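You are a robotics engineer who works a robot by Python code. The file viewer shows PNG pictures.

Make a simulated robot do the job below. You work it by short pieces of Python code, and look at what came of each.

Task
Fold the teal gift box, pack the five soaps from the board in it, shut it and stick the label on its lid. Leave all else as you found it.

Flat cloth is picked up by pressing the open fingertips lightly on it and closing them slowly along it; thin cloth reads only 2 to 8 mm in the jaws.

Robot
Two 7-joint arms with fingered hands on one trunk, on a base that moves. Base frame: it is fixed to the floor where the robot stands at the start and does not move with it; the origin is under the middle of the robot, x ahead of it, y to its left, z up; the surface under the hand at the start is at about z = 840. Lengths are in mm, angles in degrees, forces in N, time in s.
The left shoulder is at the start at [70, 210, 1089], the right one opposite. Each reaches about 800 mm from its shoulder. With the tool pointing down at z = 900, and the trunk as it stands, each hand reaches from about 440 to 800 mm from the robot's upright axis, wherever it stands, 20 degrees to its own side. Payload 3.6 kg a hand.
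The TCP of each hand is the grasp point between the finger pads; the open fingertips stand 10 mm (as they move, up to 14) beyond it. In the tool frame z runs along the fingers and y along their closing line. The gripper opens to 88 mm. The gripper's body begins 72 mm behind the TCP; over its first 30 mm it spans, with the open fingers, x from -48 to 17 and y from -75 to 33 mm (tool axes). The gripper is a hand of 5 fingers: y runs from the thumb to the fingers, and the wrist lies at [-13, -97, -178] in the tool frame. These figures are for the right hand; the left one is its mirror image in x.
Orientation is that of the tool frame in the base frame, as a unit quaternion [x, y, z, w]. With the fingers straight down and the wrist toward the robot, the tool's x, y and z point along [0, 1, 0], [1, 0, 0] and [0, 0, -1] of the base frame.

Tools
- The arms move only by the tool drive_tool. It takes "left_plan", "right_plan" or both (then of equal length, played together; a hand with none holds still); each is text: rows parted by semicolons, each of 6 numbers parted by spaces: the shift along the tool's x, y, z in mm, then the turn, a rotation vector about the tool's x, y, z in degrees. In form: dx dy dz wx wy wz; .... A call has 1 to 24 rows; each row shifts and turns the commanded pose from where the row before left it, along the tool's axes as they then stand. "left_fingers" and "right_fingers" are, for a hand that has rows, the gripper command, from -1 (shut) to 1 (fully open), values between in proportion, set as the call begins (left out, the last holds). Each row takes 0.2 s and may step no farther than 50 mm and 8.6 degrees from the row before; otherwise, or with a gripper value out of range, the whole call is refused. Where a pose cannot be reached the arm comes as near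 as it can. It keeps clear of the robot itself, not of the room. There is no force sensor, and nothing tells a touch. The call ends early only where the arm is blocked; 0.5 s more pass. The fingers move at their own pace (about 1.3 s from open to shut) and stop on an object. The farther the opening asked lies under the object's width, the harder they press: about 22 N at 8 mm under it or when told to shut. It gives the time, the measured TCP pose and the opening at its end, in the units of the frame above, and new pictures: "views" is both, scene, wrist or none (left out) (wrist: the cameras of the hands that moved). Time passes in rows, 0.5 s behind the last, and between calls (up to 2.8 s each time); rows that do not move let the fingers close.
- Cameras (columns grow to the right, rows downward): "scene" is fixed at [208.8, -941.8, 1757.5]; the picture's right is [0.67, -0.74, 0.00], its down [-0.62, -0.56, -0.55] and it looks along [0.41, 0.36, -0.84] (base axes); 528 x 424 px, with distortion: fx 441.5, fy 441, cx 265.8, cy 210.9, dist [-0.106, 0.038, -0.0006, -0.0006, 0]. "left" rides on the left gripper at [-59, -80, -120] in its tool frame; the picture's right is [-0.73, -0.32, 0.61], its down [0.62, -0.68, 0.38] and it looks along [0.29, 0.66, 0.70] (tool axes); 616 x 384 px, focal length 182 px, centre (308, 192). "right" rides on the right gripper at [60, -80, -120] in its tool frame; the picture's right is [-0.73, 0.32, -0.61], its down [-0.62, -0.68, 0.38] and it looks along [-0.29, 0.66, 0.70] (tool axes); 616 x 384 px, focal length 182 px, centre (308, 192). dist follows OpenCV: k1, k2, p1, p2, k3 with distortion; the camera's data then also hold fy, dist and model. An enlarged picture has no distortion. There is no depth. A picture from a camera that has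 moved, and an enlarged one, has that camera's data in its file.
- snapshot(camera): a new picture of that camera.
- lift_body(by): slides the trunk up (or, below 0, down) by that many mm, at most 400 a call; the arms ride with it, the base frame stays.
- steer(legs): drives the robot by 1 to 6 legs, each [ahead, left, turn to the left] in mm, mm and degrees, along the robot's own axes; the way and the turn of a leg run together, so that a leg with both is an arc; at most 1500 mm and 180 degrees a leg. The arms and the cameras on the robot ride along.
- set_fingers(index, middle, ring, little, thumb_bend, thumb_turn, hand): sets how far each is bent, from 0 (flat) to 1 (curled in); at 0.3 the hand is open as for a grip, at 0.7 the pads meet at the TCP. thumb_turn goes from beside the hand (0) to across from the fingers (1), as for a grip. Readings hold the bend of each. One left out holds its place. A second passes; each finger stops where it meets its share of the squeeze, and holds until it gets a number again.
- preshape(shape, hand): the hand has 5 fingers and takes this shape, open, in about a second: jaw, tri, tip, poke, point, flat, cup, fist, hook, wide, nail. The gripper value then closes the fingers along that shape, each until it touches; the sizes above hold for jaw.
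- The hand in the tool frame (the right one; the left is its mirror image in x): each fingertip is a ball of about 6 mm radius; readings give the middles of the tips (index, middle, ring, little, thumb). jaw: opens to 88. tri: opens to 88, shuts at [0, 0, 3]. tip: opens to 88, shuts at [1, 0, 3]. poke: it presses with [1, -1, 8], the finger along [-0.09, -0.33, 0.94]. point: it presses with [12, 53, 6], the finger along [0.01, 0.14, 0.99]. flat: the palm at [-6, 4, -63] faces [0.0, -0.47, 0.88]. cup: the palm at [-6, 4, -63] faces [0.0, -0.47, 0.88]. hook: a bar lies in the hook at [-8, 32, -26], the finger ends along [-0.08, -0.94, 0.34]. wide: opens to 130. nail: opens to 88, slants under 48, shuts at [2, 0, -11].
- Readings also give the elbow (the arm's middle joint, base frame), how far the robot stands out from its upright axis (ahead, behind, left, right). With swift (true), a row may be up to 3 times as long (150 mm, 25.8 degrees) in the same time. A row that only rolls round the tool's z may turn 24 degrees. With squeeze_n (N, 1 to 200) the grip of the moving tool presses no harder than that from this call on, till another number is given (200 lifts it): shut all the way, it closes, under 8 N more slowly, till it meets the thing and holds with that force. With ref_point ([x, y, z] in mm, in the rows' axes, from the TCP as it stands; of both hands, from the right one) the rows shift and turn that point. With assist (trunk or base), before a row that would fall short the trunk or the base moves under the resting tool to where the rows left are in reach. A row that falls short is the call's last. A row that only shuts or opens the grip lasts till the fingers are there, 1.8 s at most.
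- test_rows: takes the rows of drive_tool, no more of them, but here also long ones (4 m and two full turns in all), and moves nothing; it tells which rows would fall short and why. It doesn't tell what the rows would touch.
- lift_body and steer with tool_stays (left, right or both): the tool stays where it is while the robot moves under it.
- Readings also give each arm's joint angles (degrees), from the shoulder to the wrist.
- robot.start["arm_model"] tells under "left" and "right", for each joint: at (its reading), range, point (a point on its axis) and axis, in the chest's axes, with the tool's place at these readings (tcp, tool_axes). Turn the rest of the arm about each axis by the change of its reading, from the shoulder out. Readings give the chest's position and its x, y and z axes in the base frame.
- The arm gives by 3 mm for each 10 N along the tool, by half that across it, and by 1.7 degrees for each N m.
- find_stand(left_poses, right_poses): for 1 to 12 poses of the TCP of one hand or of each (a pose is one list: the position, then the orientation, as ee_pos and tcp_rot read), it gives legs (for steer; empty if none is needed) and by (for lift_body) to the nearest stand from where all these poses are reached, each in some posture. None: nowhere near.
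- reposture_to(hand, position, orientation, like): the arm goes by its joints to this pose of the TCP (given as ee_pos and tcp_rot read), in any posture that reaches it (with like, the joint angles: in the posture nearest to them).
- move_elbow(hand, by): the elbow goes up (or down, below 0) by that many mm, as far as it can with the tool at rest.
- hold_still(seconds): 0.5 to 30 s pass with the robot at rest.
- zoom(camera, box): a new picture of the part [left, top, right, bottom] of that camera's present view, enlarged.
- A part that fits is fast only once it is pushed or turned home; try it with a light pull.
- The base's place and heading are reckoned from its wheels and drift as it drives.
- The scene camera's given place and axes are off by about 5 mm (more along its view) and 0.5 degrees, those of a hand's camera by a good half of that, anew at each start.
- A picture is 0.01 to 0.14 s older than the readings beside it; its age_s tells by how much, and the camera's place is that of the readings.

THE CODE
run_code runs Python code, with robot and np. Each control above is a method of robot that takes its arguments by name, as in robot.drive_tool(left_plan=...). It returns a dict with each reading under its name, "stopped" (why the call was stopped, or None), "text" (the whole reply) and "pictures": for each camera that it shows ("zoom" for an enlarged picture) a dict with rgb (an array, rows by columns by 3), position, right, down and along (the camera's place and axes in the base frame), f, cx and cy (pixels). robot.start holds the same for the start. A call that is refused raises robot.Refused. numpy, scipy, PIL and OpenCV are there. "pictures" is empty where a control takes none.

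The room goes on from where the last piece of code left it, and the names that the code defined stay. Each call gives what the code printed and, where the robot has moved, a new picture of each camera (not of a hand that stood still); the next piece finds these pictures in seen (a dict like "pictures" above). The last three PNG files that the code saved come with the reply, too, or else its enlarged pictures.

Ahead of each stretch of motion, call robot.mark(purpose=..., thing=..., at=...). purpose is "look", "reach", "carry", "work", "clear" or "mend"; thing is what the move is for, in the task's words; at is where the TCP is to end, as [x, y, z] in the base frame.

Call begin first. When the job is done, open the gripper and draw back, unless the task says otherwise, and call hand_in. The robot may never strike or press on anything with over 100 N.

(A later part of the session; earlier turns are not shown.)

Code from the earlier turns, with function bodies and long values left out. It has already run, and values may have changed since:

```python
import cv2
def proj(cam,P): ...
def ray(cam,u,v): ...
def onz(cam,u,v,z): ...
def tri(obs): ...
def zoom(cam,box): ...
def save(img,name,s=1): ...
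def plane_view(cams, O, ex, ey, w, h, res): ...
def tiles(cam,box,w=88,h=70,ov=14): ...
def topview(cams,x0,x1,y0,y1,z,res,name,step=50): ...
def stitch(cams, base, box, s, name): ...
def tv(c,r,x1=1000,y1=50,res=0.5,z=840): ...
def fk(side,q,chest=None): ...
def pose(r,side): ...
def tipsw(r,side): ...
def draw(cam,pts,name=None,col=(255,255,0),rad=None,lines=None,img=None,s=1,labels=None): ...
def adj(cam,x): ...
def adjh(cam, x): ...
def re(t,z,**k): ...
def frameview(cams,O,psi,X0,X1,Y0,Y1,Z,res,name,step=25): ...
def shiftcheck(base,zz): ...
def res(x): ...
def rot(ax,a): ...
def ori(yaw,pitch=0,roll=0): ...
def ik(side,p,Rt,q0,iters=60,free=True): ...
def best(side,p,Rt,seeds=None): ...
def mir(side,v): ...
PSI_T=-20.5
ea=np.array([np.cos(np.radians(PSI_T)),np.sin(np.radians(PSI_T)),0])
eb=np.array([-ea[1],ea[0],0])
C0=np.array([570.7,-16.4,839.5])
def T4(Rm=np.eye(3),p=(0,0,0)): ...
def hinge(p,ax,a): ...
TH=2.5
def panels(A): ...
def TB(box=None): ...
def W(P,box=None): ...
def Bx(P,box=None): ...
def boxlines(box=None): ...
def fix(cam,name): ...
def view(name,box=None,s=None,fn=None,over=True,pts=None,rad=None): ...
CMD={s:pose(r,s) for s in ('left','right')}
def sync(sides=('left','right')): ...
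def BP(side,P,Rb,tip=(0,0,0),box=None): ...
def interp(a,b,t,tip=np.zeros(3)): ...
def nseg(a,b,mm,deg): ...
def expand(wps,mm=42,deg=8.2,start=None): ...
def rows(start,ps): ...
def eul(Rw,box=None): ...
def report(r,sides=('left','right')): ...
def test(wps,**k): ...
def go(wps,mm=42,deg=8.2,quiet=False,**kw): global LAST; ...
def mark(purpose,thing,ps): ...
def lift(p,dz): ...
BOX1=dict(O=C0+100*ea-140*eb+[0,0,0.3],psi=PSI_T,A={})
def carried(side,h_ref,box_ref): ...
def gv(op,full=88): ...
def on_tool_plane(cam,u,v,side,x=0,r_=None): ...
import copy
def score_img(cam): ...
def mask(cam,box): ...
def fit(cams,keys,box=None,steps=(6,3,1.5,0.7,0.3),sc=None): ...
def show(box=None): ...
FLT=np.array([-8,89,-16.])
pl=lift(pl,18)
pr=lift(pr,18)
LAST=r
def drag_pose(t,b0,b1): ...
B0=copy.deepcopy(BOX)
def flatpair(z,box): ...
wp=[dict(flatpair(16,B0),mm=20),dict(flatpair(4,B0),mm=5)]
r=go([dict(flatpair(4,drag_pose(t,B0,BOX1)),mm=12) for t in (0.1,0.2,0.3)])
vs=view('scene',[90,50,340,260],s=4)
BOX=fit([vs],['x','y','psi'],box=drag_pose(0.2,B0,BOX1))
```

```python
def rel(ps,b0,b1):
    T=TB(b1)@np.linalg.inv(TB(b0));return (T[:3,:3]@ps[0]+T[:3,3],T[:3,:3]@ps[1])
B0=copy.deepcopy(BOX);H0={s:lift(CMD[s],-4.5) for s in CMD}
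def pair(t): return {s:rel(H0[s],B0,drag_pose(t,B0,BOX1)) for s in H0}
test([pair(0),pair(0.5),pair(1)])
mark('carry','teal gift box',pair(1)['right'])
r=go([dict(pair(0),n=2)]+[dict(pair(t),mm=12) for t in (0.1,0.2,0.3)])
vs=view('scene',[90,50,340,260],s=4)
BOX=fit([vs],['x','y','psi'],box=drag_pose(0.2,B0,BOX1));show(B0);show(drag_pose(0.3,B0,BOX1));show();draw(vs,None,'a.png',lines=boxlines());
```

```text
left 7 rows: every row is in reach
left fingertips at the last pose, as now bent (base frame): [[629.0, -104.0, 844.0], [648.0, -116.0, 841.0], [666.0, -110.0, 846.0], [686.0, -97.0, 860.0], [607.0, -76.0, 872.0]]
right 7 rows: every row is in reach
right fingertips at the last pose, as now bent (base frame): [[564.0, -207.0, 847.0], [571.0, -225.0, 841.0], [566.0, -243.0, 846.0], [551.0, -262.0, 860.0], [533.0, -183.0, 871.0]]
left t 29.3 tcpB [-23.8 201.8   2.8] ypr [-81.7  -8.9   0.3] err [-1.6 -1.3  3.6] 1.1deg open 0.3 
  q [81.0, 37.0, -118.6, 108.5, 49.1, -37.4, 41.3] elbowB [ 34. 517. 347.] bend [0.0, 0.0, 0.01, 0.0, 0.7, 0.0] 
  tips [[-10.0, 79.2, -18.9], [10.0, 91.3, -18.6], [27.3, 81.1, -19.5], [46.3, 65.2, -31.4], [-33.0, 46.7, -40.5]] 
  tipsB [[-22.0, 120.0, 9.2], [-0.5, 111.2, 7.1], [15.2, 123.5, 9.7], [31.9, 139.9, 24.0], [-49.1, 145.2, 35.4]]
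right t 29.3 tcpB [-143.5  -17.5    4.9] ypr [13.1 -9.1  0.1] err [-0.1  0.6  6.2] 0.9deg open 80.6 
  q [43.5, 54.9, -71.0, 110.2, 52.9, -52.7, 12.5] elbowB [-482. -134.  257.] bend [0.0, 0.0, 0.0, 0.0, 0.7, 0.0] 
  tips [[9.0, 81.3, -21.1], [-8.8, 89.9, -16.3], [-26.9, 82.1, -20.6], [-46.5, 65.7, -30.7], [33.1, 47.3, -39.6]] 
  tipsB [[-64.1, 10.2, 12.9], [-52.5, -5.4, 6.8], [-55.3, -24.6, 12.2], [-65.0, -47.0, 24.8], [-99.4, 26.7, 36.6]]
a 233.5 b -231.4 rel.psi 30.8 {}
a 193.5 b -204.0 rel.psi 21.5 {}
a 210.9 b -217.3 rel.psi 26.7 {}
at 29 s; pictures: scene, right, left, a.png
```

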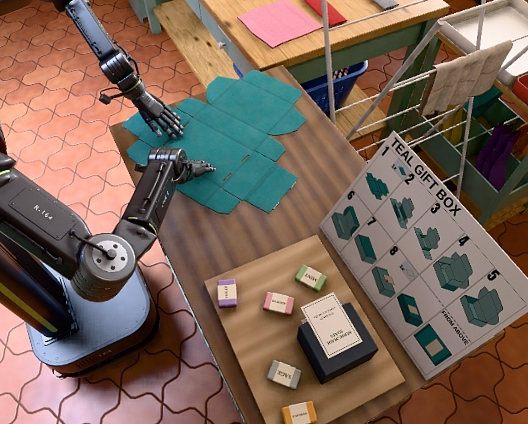

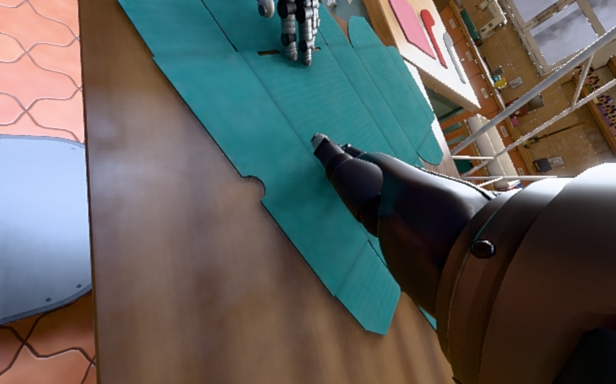

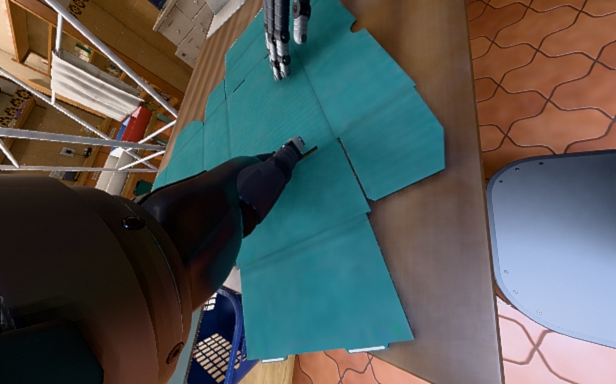

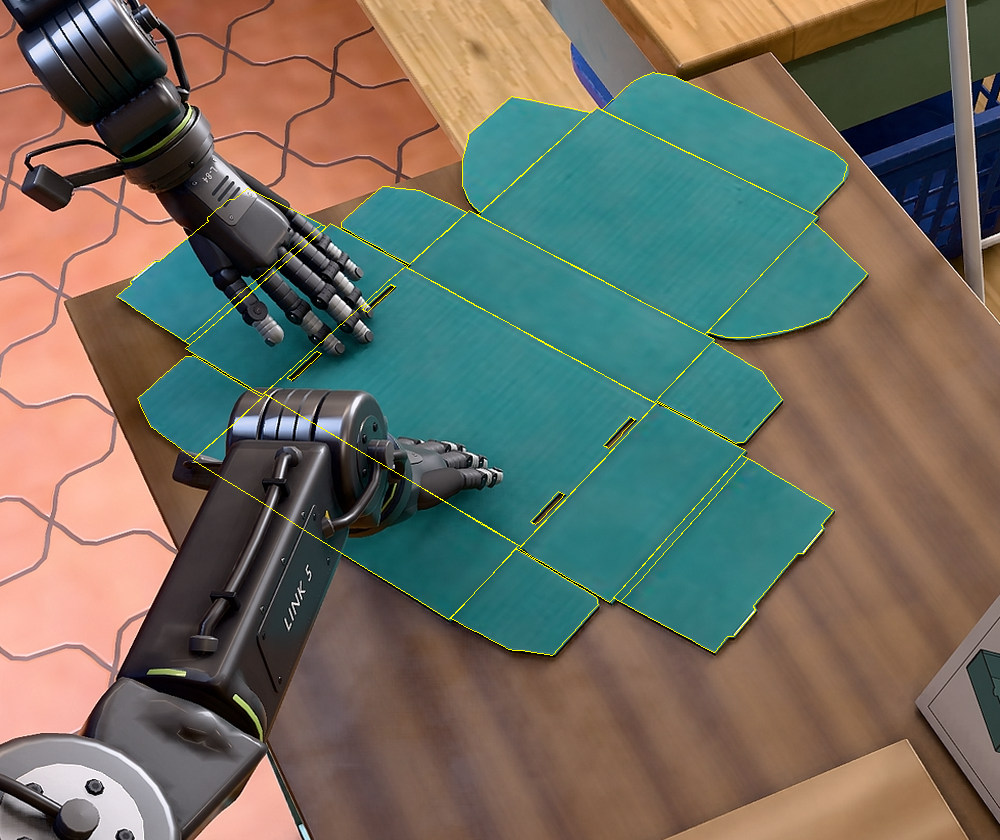

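```python
B0=copy.deepcopy(BOX);HL=lift(CMD['left'],2.5)
MID=np.array([-9,89,-16.4])
def rp(P,box,yaw=0): return BP('right',P,ori(yaw,-20),tip=MID,box=box)
pre=rp((86,-193,26),B0,-5);dn=rp((86,-193,4.0),B0,-5)
def pair(t):
    b=drag_pose(t,B0,BOX1);return dict(left=rel(HL,B0,b),right=rp((77,-185,4.0),b,-5+20*t))
wp=[dict(right=lift(CMD['right'],24),left=HL),dict(right=pre),dict(right=dn,mm=8)]
test(wp+[pair(0),pair(.5),pair(1)])
mark('reach','teal gift box',dn)
r=go(wp)
mark('carry','teal gift box',pair(1)['right'])
r=go([dict(pair(t),mm=12) for t in (0,0.1,0.2,0.3,0.4)])
vs=view('scene',[70,50,340,260],s=4)
BOX=fit([vs],['x','y','psi'],box=drag_pose(0.35,B0,BOX1));show(B0);show(drag_pose(0.4,B0,BOX1));show();draw(vs,None,'a.png',lines=boxlines());
```

```text
left 16 rows: every row is in reach
left fingertips at the last pose, as now bent (base frame): [[634.0, -86.0, 848.0], [652.0, -100.0, 845.0], [670.0, -93.0, 848.0], [691.0, -82.0, 862.0], [614.0, -54.0, 874.0]]
right 16 rows: every row is in reach
right fingertips at the last pose, as now bent (base frame): [[617.0, -364.0, 853.0], [622.0, -381.0, 846.0], [614.0, -399.0, 852.0], [600.0, -417.0, 868.0], [594.0, -336.0, 882.0]]
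left t 31.8 tcpB [-22.5 176.6   3.9] ypr [-77.8  -8.9   0.2] err [ 0.2 -1.7  2.2] 1.1deg open 0.3 
  q [81.2, 37.1, -118.6, 108.6, 49.4, -37.4, 41.0] elbowB [ 11. 496. 345.] bend [0.0, 0.01, 0.01, 0.0, 0.7, 0.0] 
  tips [[-10.1, 80.1, -18.9], [9.5, 89.0, -15.5], [27.3, 81.1, -19.5], [46.3, 65.2, -31.4], [-33.0, 46.7, -40.5]] 
  tipsB [[-15.0, 94.2, 10.1], [5.9, 90.3, 5.4], [21.8, 101.1, 10.7], [37.4, 118.7, 24.9], [-43.7, 118.3, 36.6]]
right t 31.8 tcpB [  -2.7 -174.4   22.3] ypr [ -4.9 -20.1  -0. ] err [-0.6  1.8  3.3] 0.2deg open 80.6 
  q [60.3, 32.0, -67.4, 60.2, 64.5, -65.6, 3.5] elbowB [-322. -147.  275.] bend [0.0, 0.0, 0.0, 0.0, 0.7, 0.0] 
  tips [[9.0, 81.3, -21.1], [-9.0, 89.2, -17.1], [-26.9, 82.1, -20.6], [-46.5, 65.7, -30.7], [33.1, 47.3, -39.6]] 
  tipsB [[81.4, -172.6, 14.1], [85.8, -191.1, 7.7], [78.9, -208.4, 13.4], [65.3, -227.0, 28.5], [58.0, -146.4, 43.2]]
left t 34.5 tcpB [-15.3 227.3   6.1] ypr [-88.4  -9.1   0.3] err [-0.4  0.4  4.4] 1.0deg open 0.3 
  q [85.2, 44.6, -124.2, 111.0, 59.7, -29.7, 19.5] elbowB [  5. 536. 366.] bend [0.0, 0.01, 0.01, 0.0, 0.7, 0.0] 
  tips [[-8.5, 79.1, -18.5], [8.8, 88.0, -14.8], [27.3, 81.1, -19.5], [46.3, 65.2, -31.4], [-33.0, 46.7, -40.5]] 
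  tipsB [[-21.6, 146.1, 11.9], [-4.1, 138.3, 6.9], [14.2, 144.9, 12.7], [32.8, 159.3, 27.1], [-47.0, 173.9, 38.6]]
right t 34.5 tcpB [ -71.5 -126.3   21.1] ypr [ -7.5 -19.5  -0.1] err [0.1 1.3 2.1] 0.5deg open 80.6 
  q [53.6, 45.3, -69.4, 89.2, 58.0, -67.2, 23.9] elbowB [-394. -178.  268.] bend [0.0, 0.0, 0.0, 0.0, 0.7, 0.0] 
  tips [[9.0, 81.3, -21.1], [-9.3, 89.1, -15.3], [-26.9, 82.1, -20.6], [-46.5, 65.7, -30.7], [33.1, 47.3, -39.6]] 
  tipsB [[12.6, -128.4, 13.8], [15.6, -147.2, 5.7], [8.5, -164.0, 13.1], [-6.0, -181.9, 28.1], [-9.8, -101.0, 42.6]]
a 210.9 b -217.3 rel.psi 26.7 {}
a 166.6 b -186.4 rel.psi 16.0 {}
a 196.6 b -207.8 rel.psi 23.5 {}
at 34 s; pictures: scene, right, left, a.png
```

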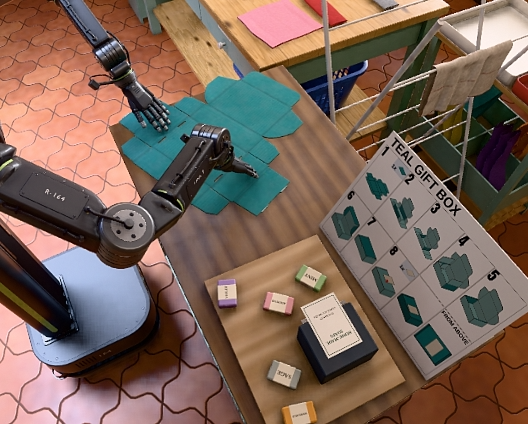

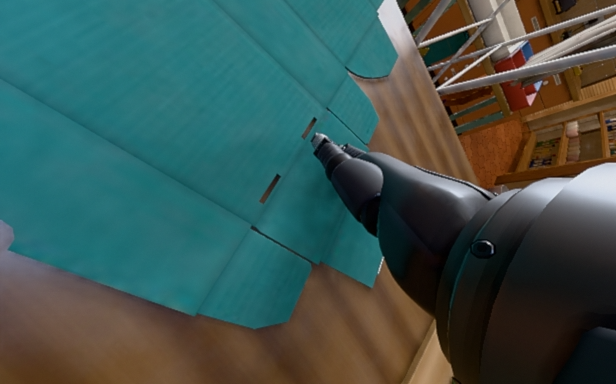

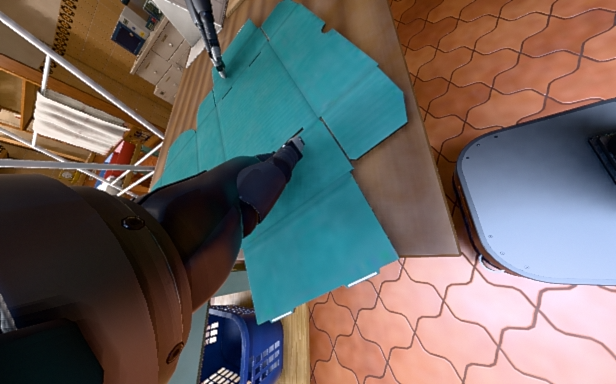

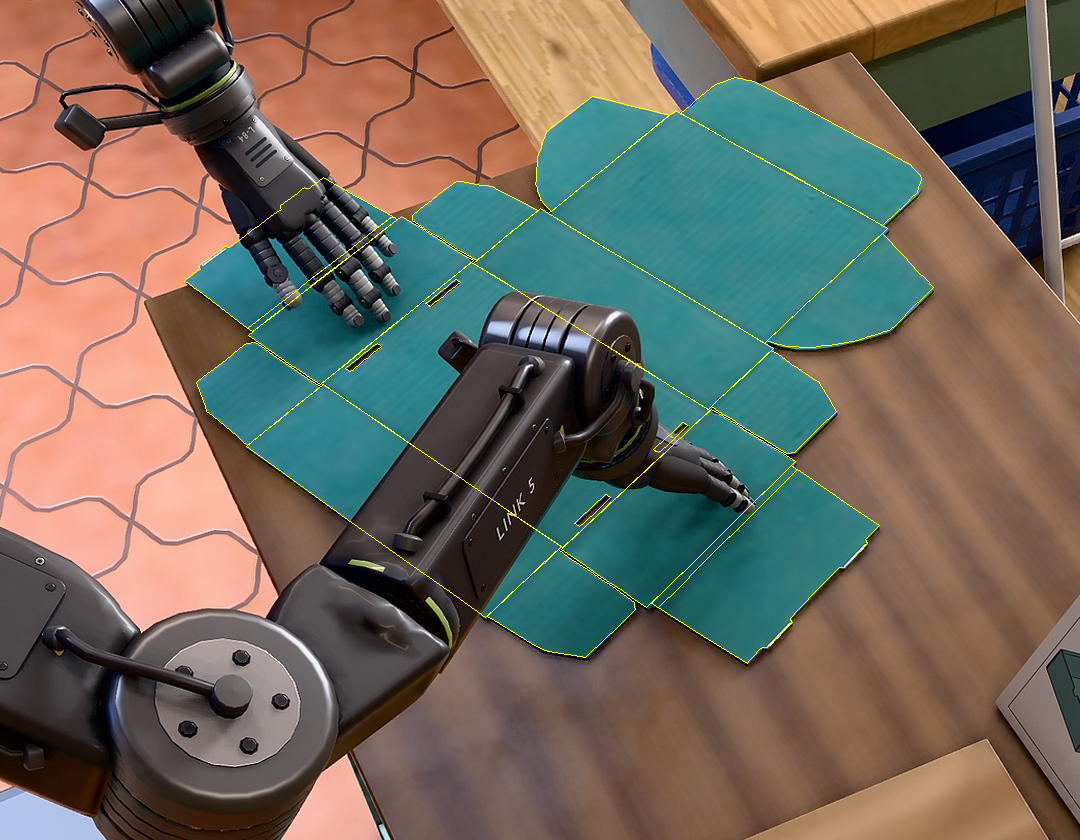

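```python
B0=copy.deepcopy(BOX)
def rp(P,box,yaw=0): return BP('right',P,ori(yaw,-36),tip=MID,box=box)
def lp(P,box): return BP('left',P,ori(-15,-40),tip=mir('left',MID),box=box)
def pair(t):
    b=drag_pose(t,B0,BOX1);return dict(left=lp((72,234,-14),b),right=rp((77,-185,2.6),b,-12+22*t))
wp=[dict(right=lift(CMD['right'],22),left=lift(CMD['left'],24)),dict(right=rp((86,-193,28),B0,-12),left=lp((88,236,32),B0)),dict(right=rp((86,-193,2.6),B0,-12),left=lp((86,236,-14),B0),mm=14)]
test(wp+[pair(0),pair(.5),pair(1)])
mark('mend','teal gift box',wp[-1]['right'])
r=go(wp)
mark('carry','teal gift box',pair(1)['right'])
r=go([dict(pair(t),mm=12) for t in (0,0.1,0.2,0.3)])
vs=view('scene',[70,50,340,260],s=4)
BOX=fit([vs],['x','y','psi'],box=drag_pose(0.25,B0,BOX1));show(B0);show(drag_pose(0.3,B0,BOX1));show();draw(vs,None,'a.png',lines=boxlines());
```

```text
left 21 rows: every row is in reach
left fingertips at the last pose, as now bent (base frame): [[748.0, 1.0, 836.0], [762.0, 13.0, 827.0], [771.0, 29.0, 835.0], [778.0, 48.0, 854.0], [725.0, -13.0, 872.0]]
right 21 rows: every row is in reach
right fingertips at the last pose, as now bent (base frame): [[621.0, -363.0, 853.0], [621.0, -382.0, 845.0], [614.0, -399.0, 852.0], [604.0, -416.0, 871.0], [609.0, -336.0, 888.0]]
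left t 39.1 tcpB [  6.6 248.2  33. ] ypr [-15.2 -39.9  -0.3] err [-1.   0.5  2.4] 0.3deg open 0.3 
  q [89.0, 40.7, -119.8, 99.9, 86.5, -60.9, 67.7] elbowB [-10. 500. 381.] bend [0.0, 0.0, 0.01, 0.0, 0.7, 0.0] 
  tips [[-10.2, 80.1, -19.0], [10.0, 88.9, -16.2], [27.3, 81.1, -19.5], [46.3, 65.2, -31.4], [-33.0, 46.7, -40.5]] 
  tipsB [[75.0, 218.9, -3.7], [85.1, 237.1, -11.6], [85.9, 254.8, -4.2], [86.4, 274.4, 15.1], [57.7, 200.2, 34.3]]
right t 39.1 tcpB [   9.2 -164.2   44. ] ypr [-11.9 -35.8   0. ] err [1.2 3.  2.4] 0.2deg open 80.6 
  q [75.2, 24.3, -92.0, 48.1, 84.9, -73.6, 13.3] elbowB [-255. -156.  326.] bend [0.0, 0.0, 0.0, 0.0, 0.7, 0.0] 
  tips [[9.0, 81.3, -21.1], [-9.3, 88.5, -16.8], [-26.9, 82.1, -20.6], [-46.5, 65.7, -30.7], [33.1, 47.3, -39.6]] 
  tipsB [[87.7, -171.5, 13.5], [87.2, -190.1, 5.8], [80.6, -206.7, 12.6], [69.4, -224.4, 30.4], [76.2, -144.5, 48.4]]
left t 41.4 tcpB [  5.6 277.2  32.4] ypr [-22.1 -39.9  -0.2] err [0.3 2.4 1.8] 0.2deg open 0.3 
  q [89.9, 44.2, -121.6, 102.5, 85.1, -60.4, 60.0] elbowB [-13. 516. 382.] bend [0.0, 0.0, 0.01, 0.0, 0.7, 0.0] 
  tips [[-10.5, 80.6, -21.0], [10.0, 88.9, -16.2], [27.3, 81.1, -19.5], [46.3, 65.2, -31.4], [-33.0, 46.7, -40.5]] 
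  tipsB [[71.5, 239.1, -3.1], [82.2, 256.8, -12.2], [85.1, 274.3, -4.7], [88.0, 293.7, 14.6], [50.5, 223.4, 33.6]]
right t 41.4 tcpB [ -43.  -134.    44.4] ypr [-12.3 -35.9   0.1] err [-0.4  2.5  2.8] 0.2deg open 80.6 
  q [78.0, 35.8, -99.4, 73.7, 84.4, -70.5, 29.0] elbowB [-297. -201.  341.] bend [0.0, 0.01, 0.0, 0.0, 0.7, 0.0] 
  tips [[9.0, 81.3, -21.1], [-8.9, 88.3, -16.0], [-26.9, 82.1, -20.6], [-46.5, 65.7, -30.7], [33.1, 47.3, -39.6]] 
  tipsB [[35.4, -141.8, 13.9], [34.2, -159.9, 5.6], [28.1, -177.0, 13.0], [16.7, -194.5, 30.7], [24.2, -114.7, 48.8]]
a 196.6 b -207.8 rel.psi 23.5 {}
a 167.6 b -187.4 rel.psi 16.4 {}
a 156.4 b -189.7 rel.psi 17.9 {}
at 41 s; pictures: scene, right, left, a.png
```

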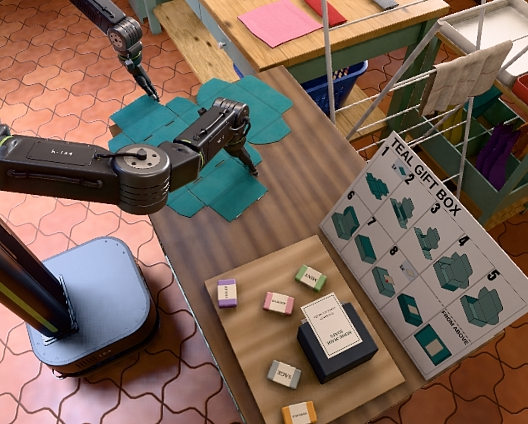

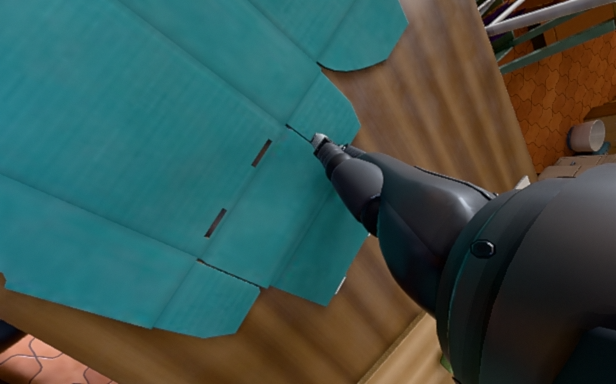

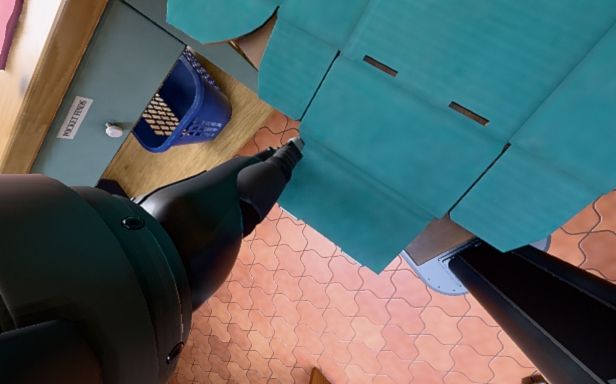

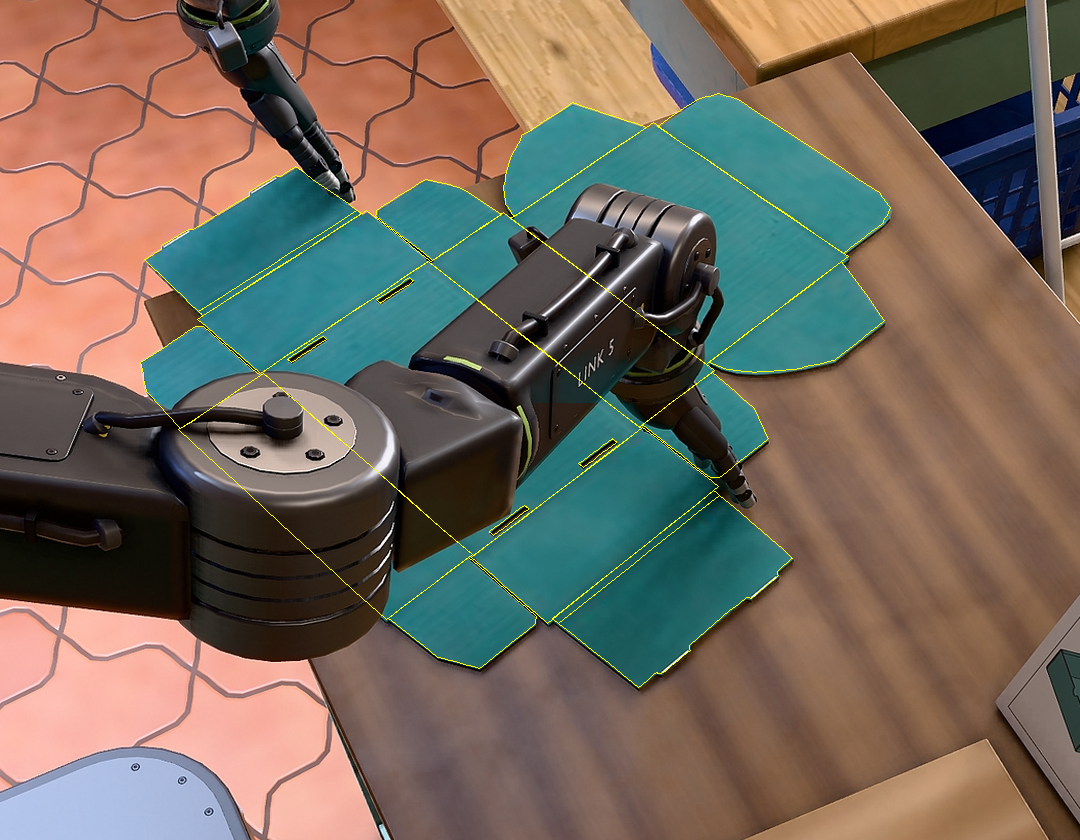

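```python
Bs=drag_pose(0.3,B0,BOX1);Be=dict(O=C0+107*ea-138*eb+[0,0,0.3],psi=PSI_T-1.0,A={})
def pair(t):
    b=drag_pose(t,Bs,Be);return dict(left=lp((72,234,-14),b),right=rp((77,-185,2.6),b,-12+22*(0.3+0.7*t)))
mark('carry','teal gift box',pair(1)['right'])
r=go([dict(pair(t),mm=14) for t in np.linspace(0.2,1,5)])
vs=view('scene',[70,50,340,260],s=4)
BOX=fit([vs],['x','y','psi'],box=BOX1);show();draw(vs,None,'a.png',lines=boxlines());
```

```text
left t 44.0 tcpB [ 42.9 299.5  31.2] ypr [-34.1 -40.4  -0.1] err [0.5 0.6 0.6] 0.4deg open 0.3 
  q [89.9, 48.5, -121.8, 97.2, 87.6, -60.9, 32.5] elbowB [-41. 507. 384.] bend [0.0, 0.0, 0.01, 0.0, 0.7, 0.0] 
  tips [[-10.5, 80.6, -21.0], [10.0, 88.9, -16.2], [27.3, 81.1, -19.5], [46.3, 65.2, -31.4], [-33.0, 46.7, -40.5]] 
  tipsB [[99.1, 248.7, -5.0], [113.2, 263.9, -14.1], [119.8, 280.3, -6.6], [126.8, 298.6, 12.8], [75.6, 237.5, 31.9]]
right t 44.0 tcpB [ -98.9 -112.    44.3] ypr [ -8.8 -35.7  -0.1] err [-1.4  2.1  2.7] 0.3deg open 80.6 
  q [78.4, 47.5, -103.8, 105.7, 74.5, -70.2, 53.3] elbowB [-292. -297.  347.] bend [0.0, 0.0, 0.0, 0.0, 0.7, 0.0] 
  tips [[9.0, 81.3, -21.1], [-8.6, 92.3, -20.6], [-26.9, 82.1, -20.6], [-46.5, 65.7, -30.7], [33.1, 47.3, -39.6]] 
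  tipsB [[-20.1, -115.1, 13.9], [-14.2, -133.8, 7.1], [-25.2, -150.7, 13.1], [-35.5, -168.9, 30.9], [-33.0, -88.7, 48.8]]
a 112.1 b -152.3 rel.psi 5.7 {}
at 44 s; pictures: scene, right, left, a.png
```

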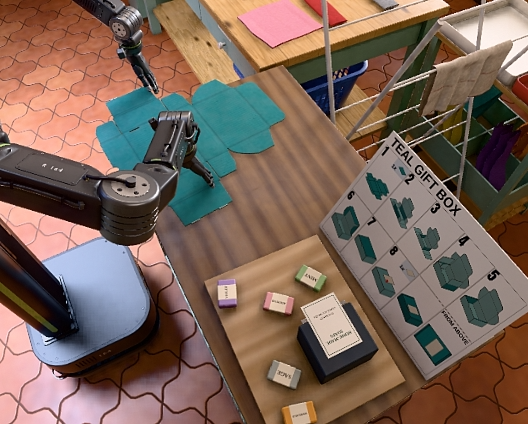

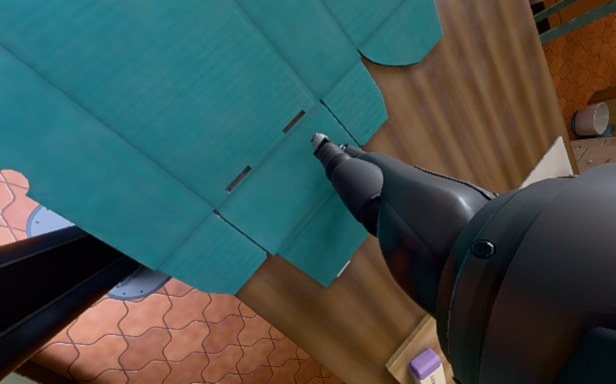

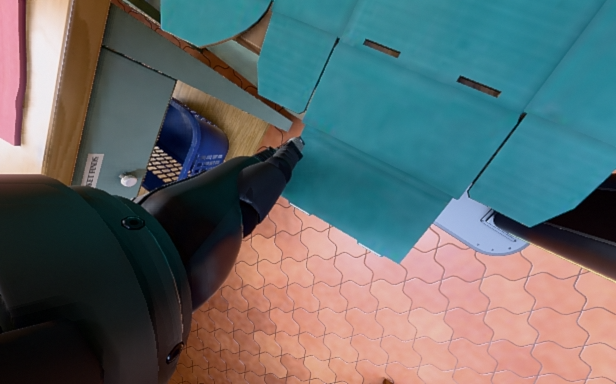

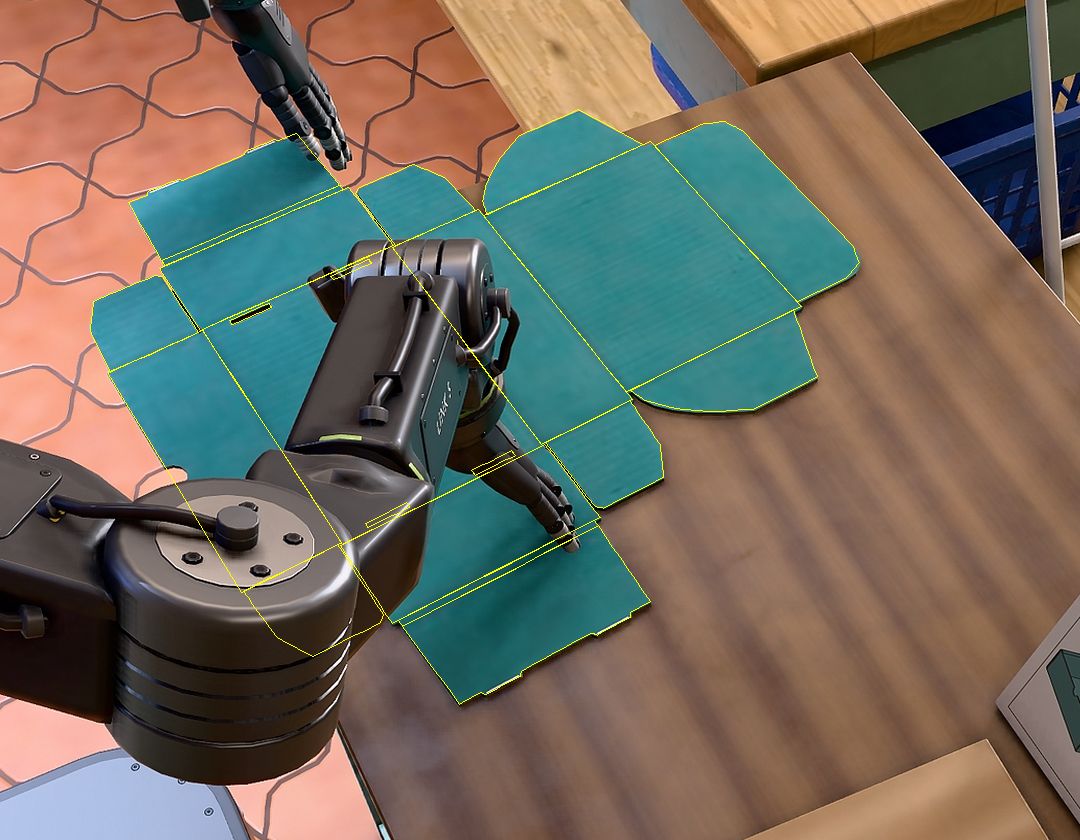

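```python
RING=np.array([-27,81.5,-20.])
def holdR(X,Y,z,yaw=85,pitch=-20,roll=0): return BP('right',(X,Y,z),ori(yaw,pitch,roll),tip=MID)
def fw(th,rho=55,off=7.5,Y=60,yaw=-42,pitch=15):
    t=np.radians(th);return BP('left',(-73.5-rho*np.cos(t)-off*np.sin(t),Y,1.25+rho*np.sin(t)-off*np.cos(t)),ori(yaw,pitch),tip=mir('left',RING))
wp=[dict(left=lift(CMD['left'],50),right=lift(CMD['right'],25)),
    dict(left=BP('left',(-100,130,60),ori(-42,0),tip=mir('left',RING)),right=holdR(26,-15,30)),
    dict(left=fw(0,92,-20),right=holdR(26,-15,14)),
    dict(left=fw(0,88,20),right=holdR(26,-15,3),mm=14),
    dict(left=fw(0,55,20),mm=14)]
test(wp+[dict(left=fw(t)) for t in (0,45,90,120)])
```

```text
left 28 rows: left hand would fall short: row 5, 6, 7, 8, 9 (row 5: joint 4 at its end (1 is at the shoulder); short by 3.0 mm and 1.0 degrees; another posture of the arm reaches the last pose; with assist the robot looks for a place from which the rows are in reach)
left fingertips at the last pose, as now bent (base frame): [[554.0, -145.0, 895.0], [575.0, -143.0, 892.0], [585.0, -125.0, 894.0], [591.0, -100.0, 900.0], [513.0, -127.0, 904.0]]
right 28 rows: every row is in reach
right fingertips at the last pose, as now bent (base frame): [[623.0, -218.0, 852.0], [644.0, -214.0, 848.0], [657.0, -230.0, 850.0], [671.0, -247.0, 867.0], [591.0, -233.0, 881.0]]
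at 44 s; pictures: scene
```

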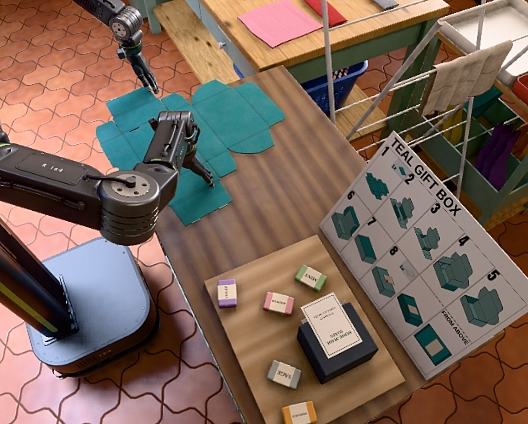

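```python
wp=[dict(left=lift(CMD['left'],50),right=lift(CMD['right'],25)),
    dict(left=BP('left',(-30,150,45),ori(-62,8),tip=mir('left',RING)),right=holdR(26,-15,30)),
    dict(left=fw(0,92,-22,Y=70,yaw=-50,pitch=20),right=holdR(26,-15,14)),
    dict(left=fw(0,88,20),right=holdR(26,-15,3),mm=14),
    dict(left=fw(0,55,20),mm=14)]
test(wp+[dict(left=fw(t)) for t in (0,45,90,120)])
```

```text
left 30 rows: every row is in reach
left fingertips at the last pose, as now bent (base frame): [[554.0, -146.0, 895.0], [575.0, -143.0, 892.0], [585.0, -126.0, 894.0], [591.0, -100.0, 900.0], [513.0, -127.0, 904.0]]
right 30 rows: every row is in reach
right fingertips at the last pose, as now bent (base frame): [[623.0, -218.0, 852.0], [644.0, -214.0, 848.0], [657.0, -230.0, 850.0], [671.0, -247.0, 867.0], [591.0, -233.0, 881.0]]
at 44 s; pictures: scene
```

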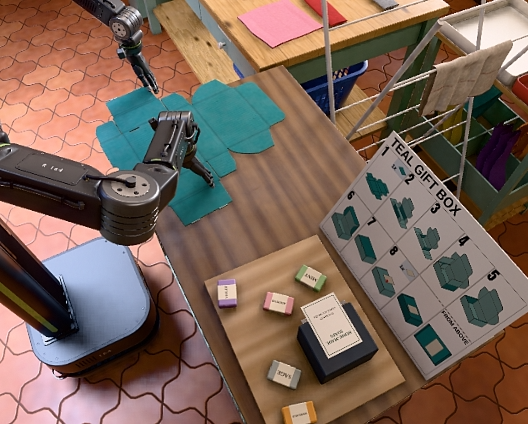

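```python
mark('reach','front wall of the teal gift box',wp[-1]['left'])
r=go(wp)
mark('work','front wall of the teal gift box',fw(115))
r=go([dict(left=fw(t),mm=16) for t in (0,12,24,36,48)])
BOX['A']['f']=50
vs=view('scene',[70,70,260,240],s=6,fn='a.png')
```

```text
left t 49.5 tcpB [-201.6   88.8  -55.7] ypr [-42.2  15.   -0. ] err [-0.4 -0.3  3.5] 0.2deg open 0.3 
  q [13.3, 51.3, -93.8, 127.5, -42.0, -52.4, 77.8] elbowB [-278.  468.  188.] bend [0.0, 0.0, 0.01, 0.0, 0.7, 0.0] 
  tips [[-10.5, 80.6, -21.0], [10.0, 88.9, -16.2], [26.8, 81.2, -18.8], [45.9, 64.9, -30.8], [-33.0, 46.7, -40.5]] 
  tipsB [[-155.0, 32.4, -14.6], [-134.3, 41.4, -17.1], [-129.1, 59.3, -16.5], [-130.2, 86.1, -9.2], [-198.1, 41.1, -4.5]]
right t 49.5 tcpB [   7.8 -101.2   20.5] ypr [ 85.2 -19.7  -0. ] err [-1.4  1.9  2.5] 0.3deg open 80.6 
  q [76.4, 36.7, -104.1, 96.9, 85.0, -54.4, -30.8] elbowB [-146. -348.  334.] bend [0.0, 0.0, 0.0, 0.0, 0.7, 0.0] 
  tips [[9.0, 81.3, -21.1], [-9.3, 89.6, -16.0], [-26.9, 82.1, -20.6], [-46.5, 65.7, -30.7], [33.1, 47.3, -39.6]] 
  tipsB [[5.9, -17.1, 12.9], [24.7, -12.6, 5.3], [41.7, -19.6, 12.2], [60.2, -33.2, 27.2], [-20.3, -40.8, 41.8]]
left t 51.2 tcpB [-190.9   89.7   -3.1] ypr [-42.   15.1  -0.2] err [-2.3  0.5  0.2] 0.2deg open 0.3 
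  q [15.9, 54.5, -92.1, 138.1, -34.2, -57.1, 70.8] elbowB [-270.  482.  204.] bend [0.0, 0.0, 0.0, 0.03, 0.7, 0.0] 
  tips [[-10.5, 80.6, -21.0], [10.0, 88.9, -16.2], [28.0, 81.9, -19.5], [44.6, 61.7, -28.7], [-33.0, 46.7, -40.5]] 
  tipsB [[-144.0, 33.6, 38.1], [-123.4, 42.6, 35.6], [-117.0, 61.1, 36.9], [-122.2, 88.1, 40.5], [-187.1, 42.1, 48.2]]
at 51 s; pictures: scene, right, left, a.png
```

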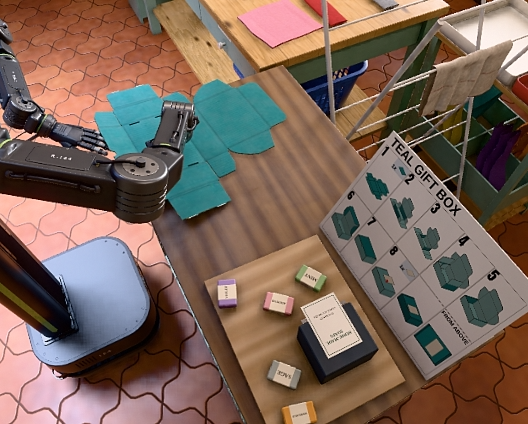

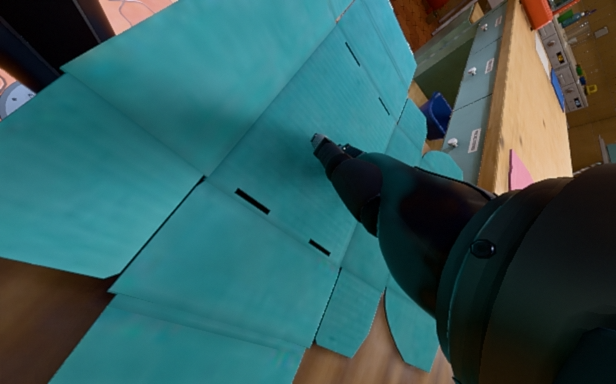

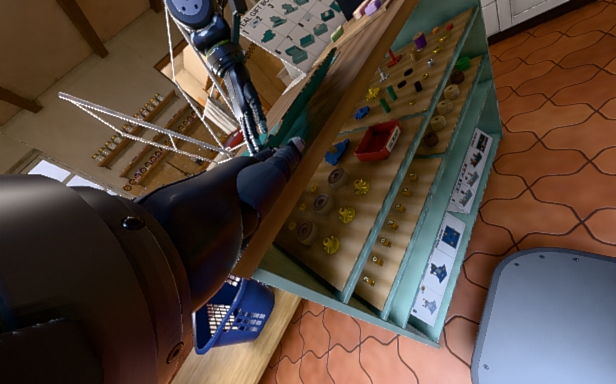

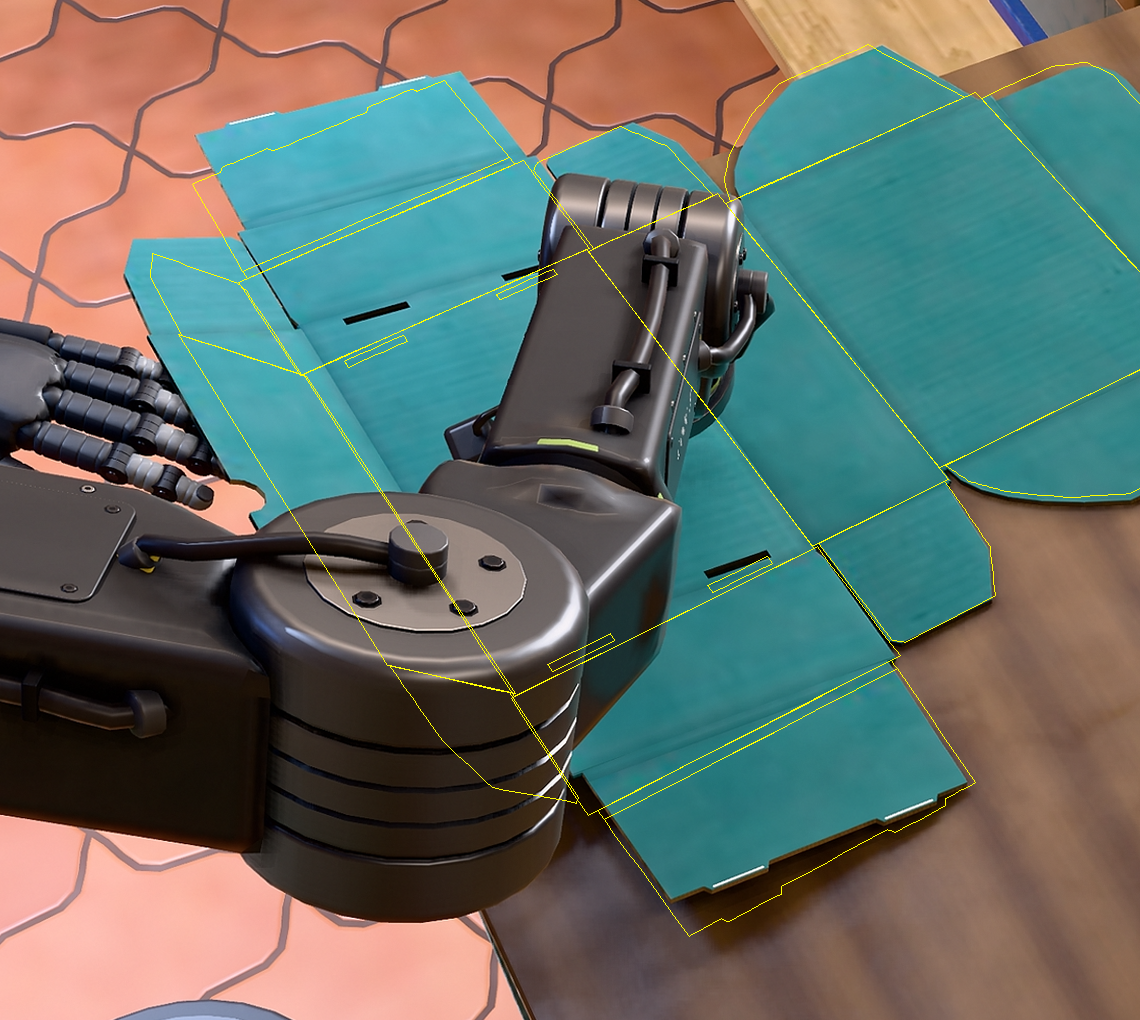

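```python
report(LAST,['right'])
_panels=panels
def panels(A):
    out=_panels(A);T=np.eye(4)
    if A.get('tilt'): T=hinge((73.5,0,0),(0,1,0),A['tilt'])
    if A.get('tiltf'): T=hinge((-73.5,0,0),(0,-1,0),A['tiltf'])@T
    if A.get('tiltr'): T=hinge((0,111.5,0),(-1,0,0),A['tiltr'])@T
    return {k:(T@v[0],v[1]) for k,v in out.items()}
vs=view('scene',[70,50,340,260],s=4);vr=view('right',s=1.5)
b=copy.deepcopy(BOX);b['A']=dict(f=25,tilt=10,b=10)
b=fit([vs,vr],['x','y','psi','f','tilt','b'],box=b);show(b)
draw(vs,None,'a.png',lines=boxlines(b));draw(vr,tipsw(LAST,'right'),'b.png',lines=boxlines(b),rad=6)
vl=view('left',[200,20,420,200],s=5);draw(vl,tipsw(LAST,'right'),'c.png',lines=boxlines(b),rad=6);
```

```text
right t 51.2 tcpB [  7.6 -99.4  24. ] ypr [ 84.8 -18.6  -0.3] err [-1.6  3.7  6. ] 1.4deg open 0.2 
  q [76.3, 37.3, -103.6, 97.1, 85.5, -53.7, -31.2] elbowB [-151. -352.  330.] bend [0.0, 0.0, 0.0, 0.0, 0.7, 0.0] 
  tips [[7.9, 82.1, -21.6], [-9.6, 93.4, -22.3], [-26.9, 82.1, -20.6], [-46.5, 65.7, -30.7], [33.1, 47.3, -39.6]] 
  tipsB [[7.5, -14.4, 18.2], [26.0, -5.1, 15.3], [42.2, -17.9, 17.4], [60.5, -31.9, 32.3], [-20.2, -39.2, 46.2]]
a 112.6 b -150.4 rel.psi 4.2 {'f': 18.7, 'tilt': 10, 'b': 10.8}
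at 51 s; pictures: a.png, b.png, c.png
```

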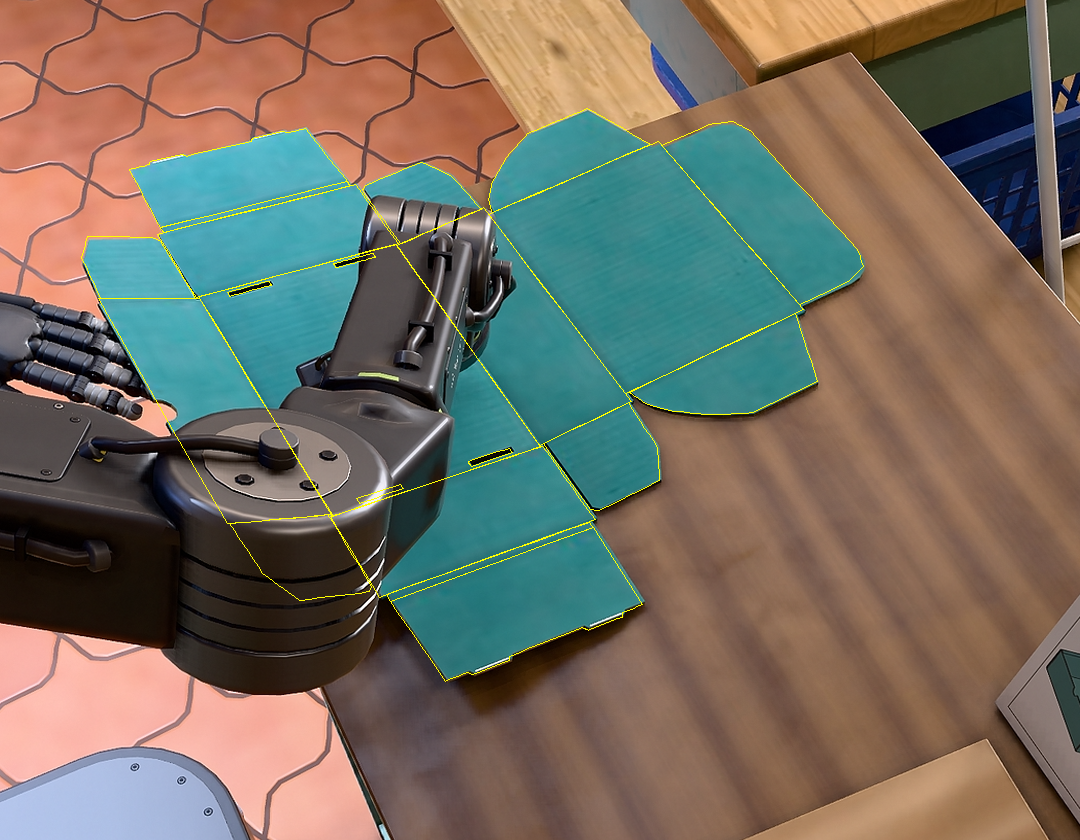

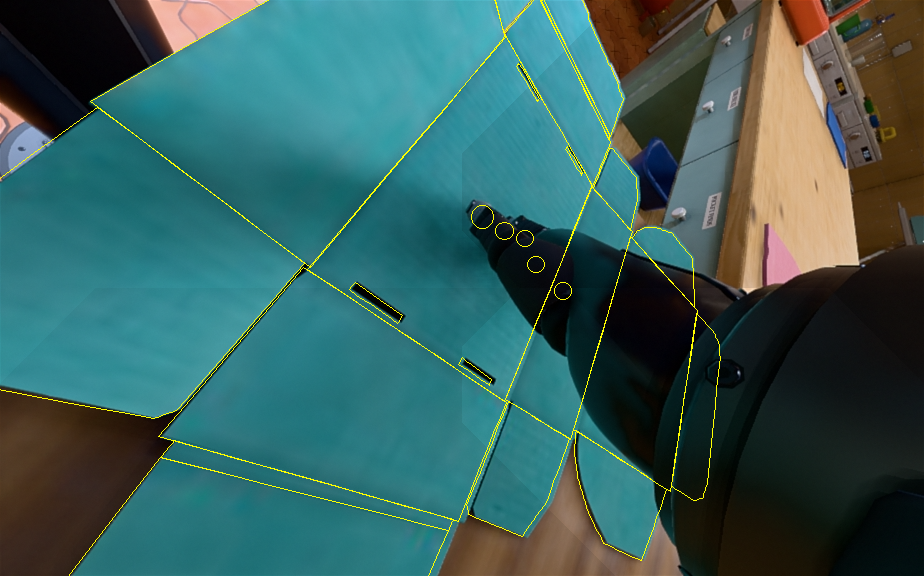

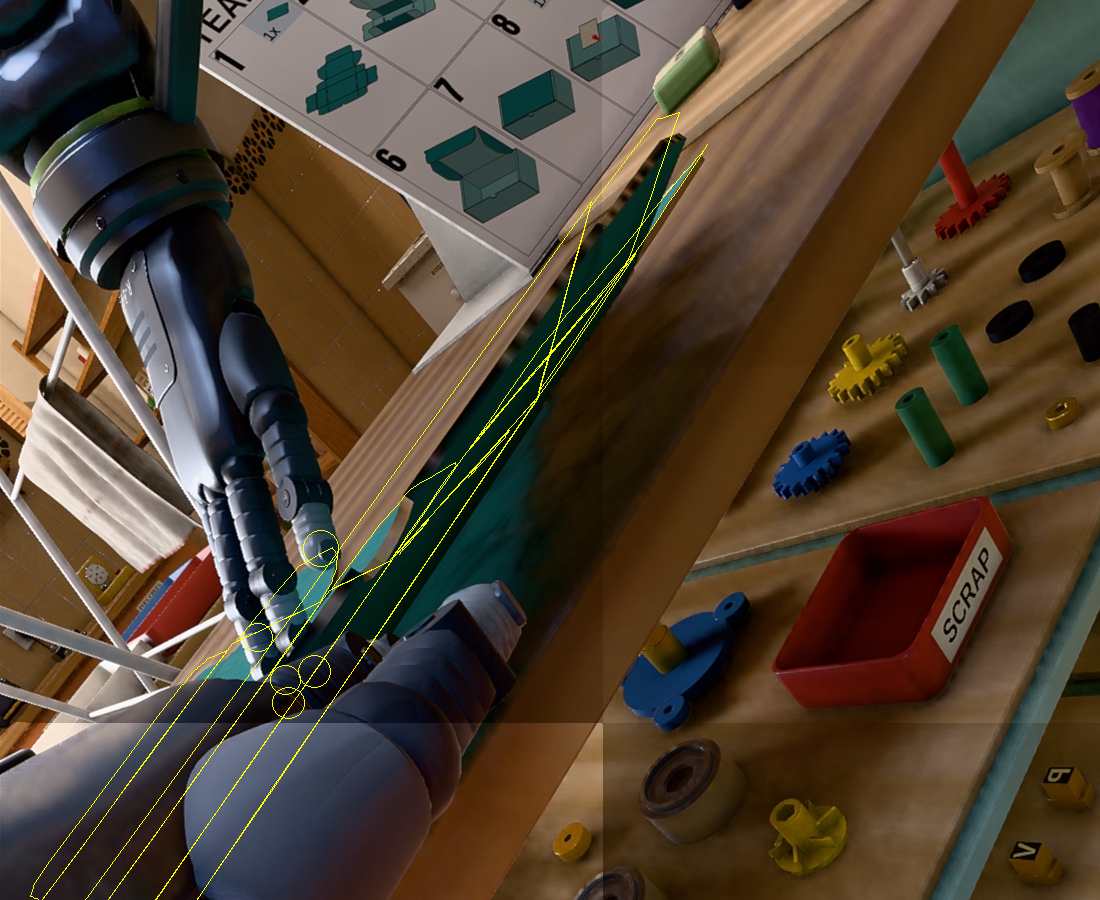

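```python
BOX=copy.deepcopy(b);BOX['A']={}
wp=[dict(right=holdR(15,-10,34,pitch=-27),mm=25),dict(right=holdR(-22,-5,36,pitch=-35,roll=-10),mm=25),dict(right=holdR(-24,-5,-2,pitch=-35,roll=-10),mm=9)]
print(Bx(wp[-1]['right'][0]+wp[-1]['right'][1]@np.array([33,47,-40])))
mark('mend','floor of the teal gift box',wp[-1]['right'])
r=go(wp);report(r,['left'])
vs=view('scene',[70,50,340,260],s=4);vr=view('right',s=1.5)
b=copy.deepcopy(BOX);b['A']=dict(f=45,tilt=2,b=2)
b=fit([vs,vr],['x','y','psi','f','tilt','b'],box=b);show(b)
draw(vs,None,'a.png',lines=boxlines(b));draw(vr,tipsw(LAST,'right'),'b.png',lines=boxlines(b),rad=6);
```

```text
[-74.53 -21.53  33.47]
right t 53.7 tcpB [-48.5 -83.6  37.7] ypr [ 84.3 -33.5 -10.6] err [-2.   2.   4.2] 1.6deg open 0.2 
  q [84.3, 29.9, -115.2, 115.9, 60.3, -64.8, 6.9] elbowB [-112. -327.  356.] bend [0.0, 0.0, 0.0, 0.0, 0.7, 0.0] 
  tips [[10.2, 80.7, -20.5], [-12.2, 90.8, -19.5], [-26.9, 82.1, -20.6], [-46.5, 65.7, -30.7], [33.1, 47.3, -39.6]] 
  tipsB [[-45.6, -4.9, 8.8], [-21.7, 0.6, 6.6], [-9.0, -7.4, 14.9], [6.1, -17.0, 35.7], [-76.0, -19.2, 38.4]]
left t 53.7 tcpB [-195.1   82.5   -3.3] ypr [-40.6  14.8  -0.2] err [-3.6  0.1  0. ] 0.3deg open 0.3 
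  q [17.5, 54.3, -93.5, 137.9, -33.7, -57.4, 71.4] elbowB [-280.  471.  206.] bend [0.0, 0.0, 0.03, 0.01, 0.7, 0.0] 
  tips [[-10.5, 80.6, -21.0], [10.0, 88.9, -16.2], [26.4, 79.8, -17.8], [45.6, 62.4, -28.4], [-33.0, 46.7, -40.5]] 
  tipsB [[-146.8, 27.4, 37.6], [-126.4, 36.9, 35.0], [-122.7, 55.4, 34.2], [-125.1, 82.7, 39.9], [-190.1, 34.9, 47.9]]
a 113.5 b -144.1 rel.psi -1.6 {'f': 36.5, 'tilt': 1.6, 'b': 2}
at 54 s; pictures: scene, right, a.png, b.png
```

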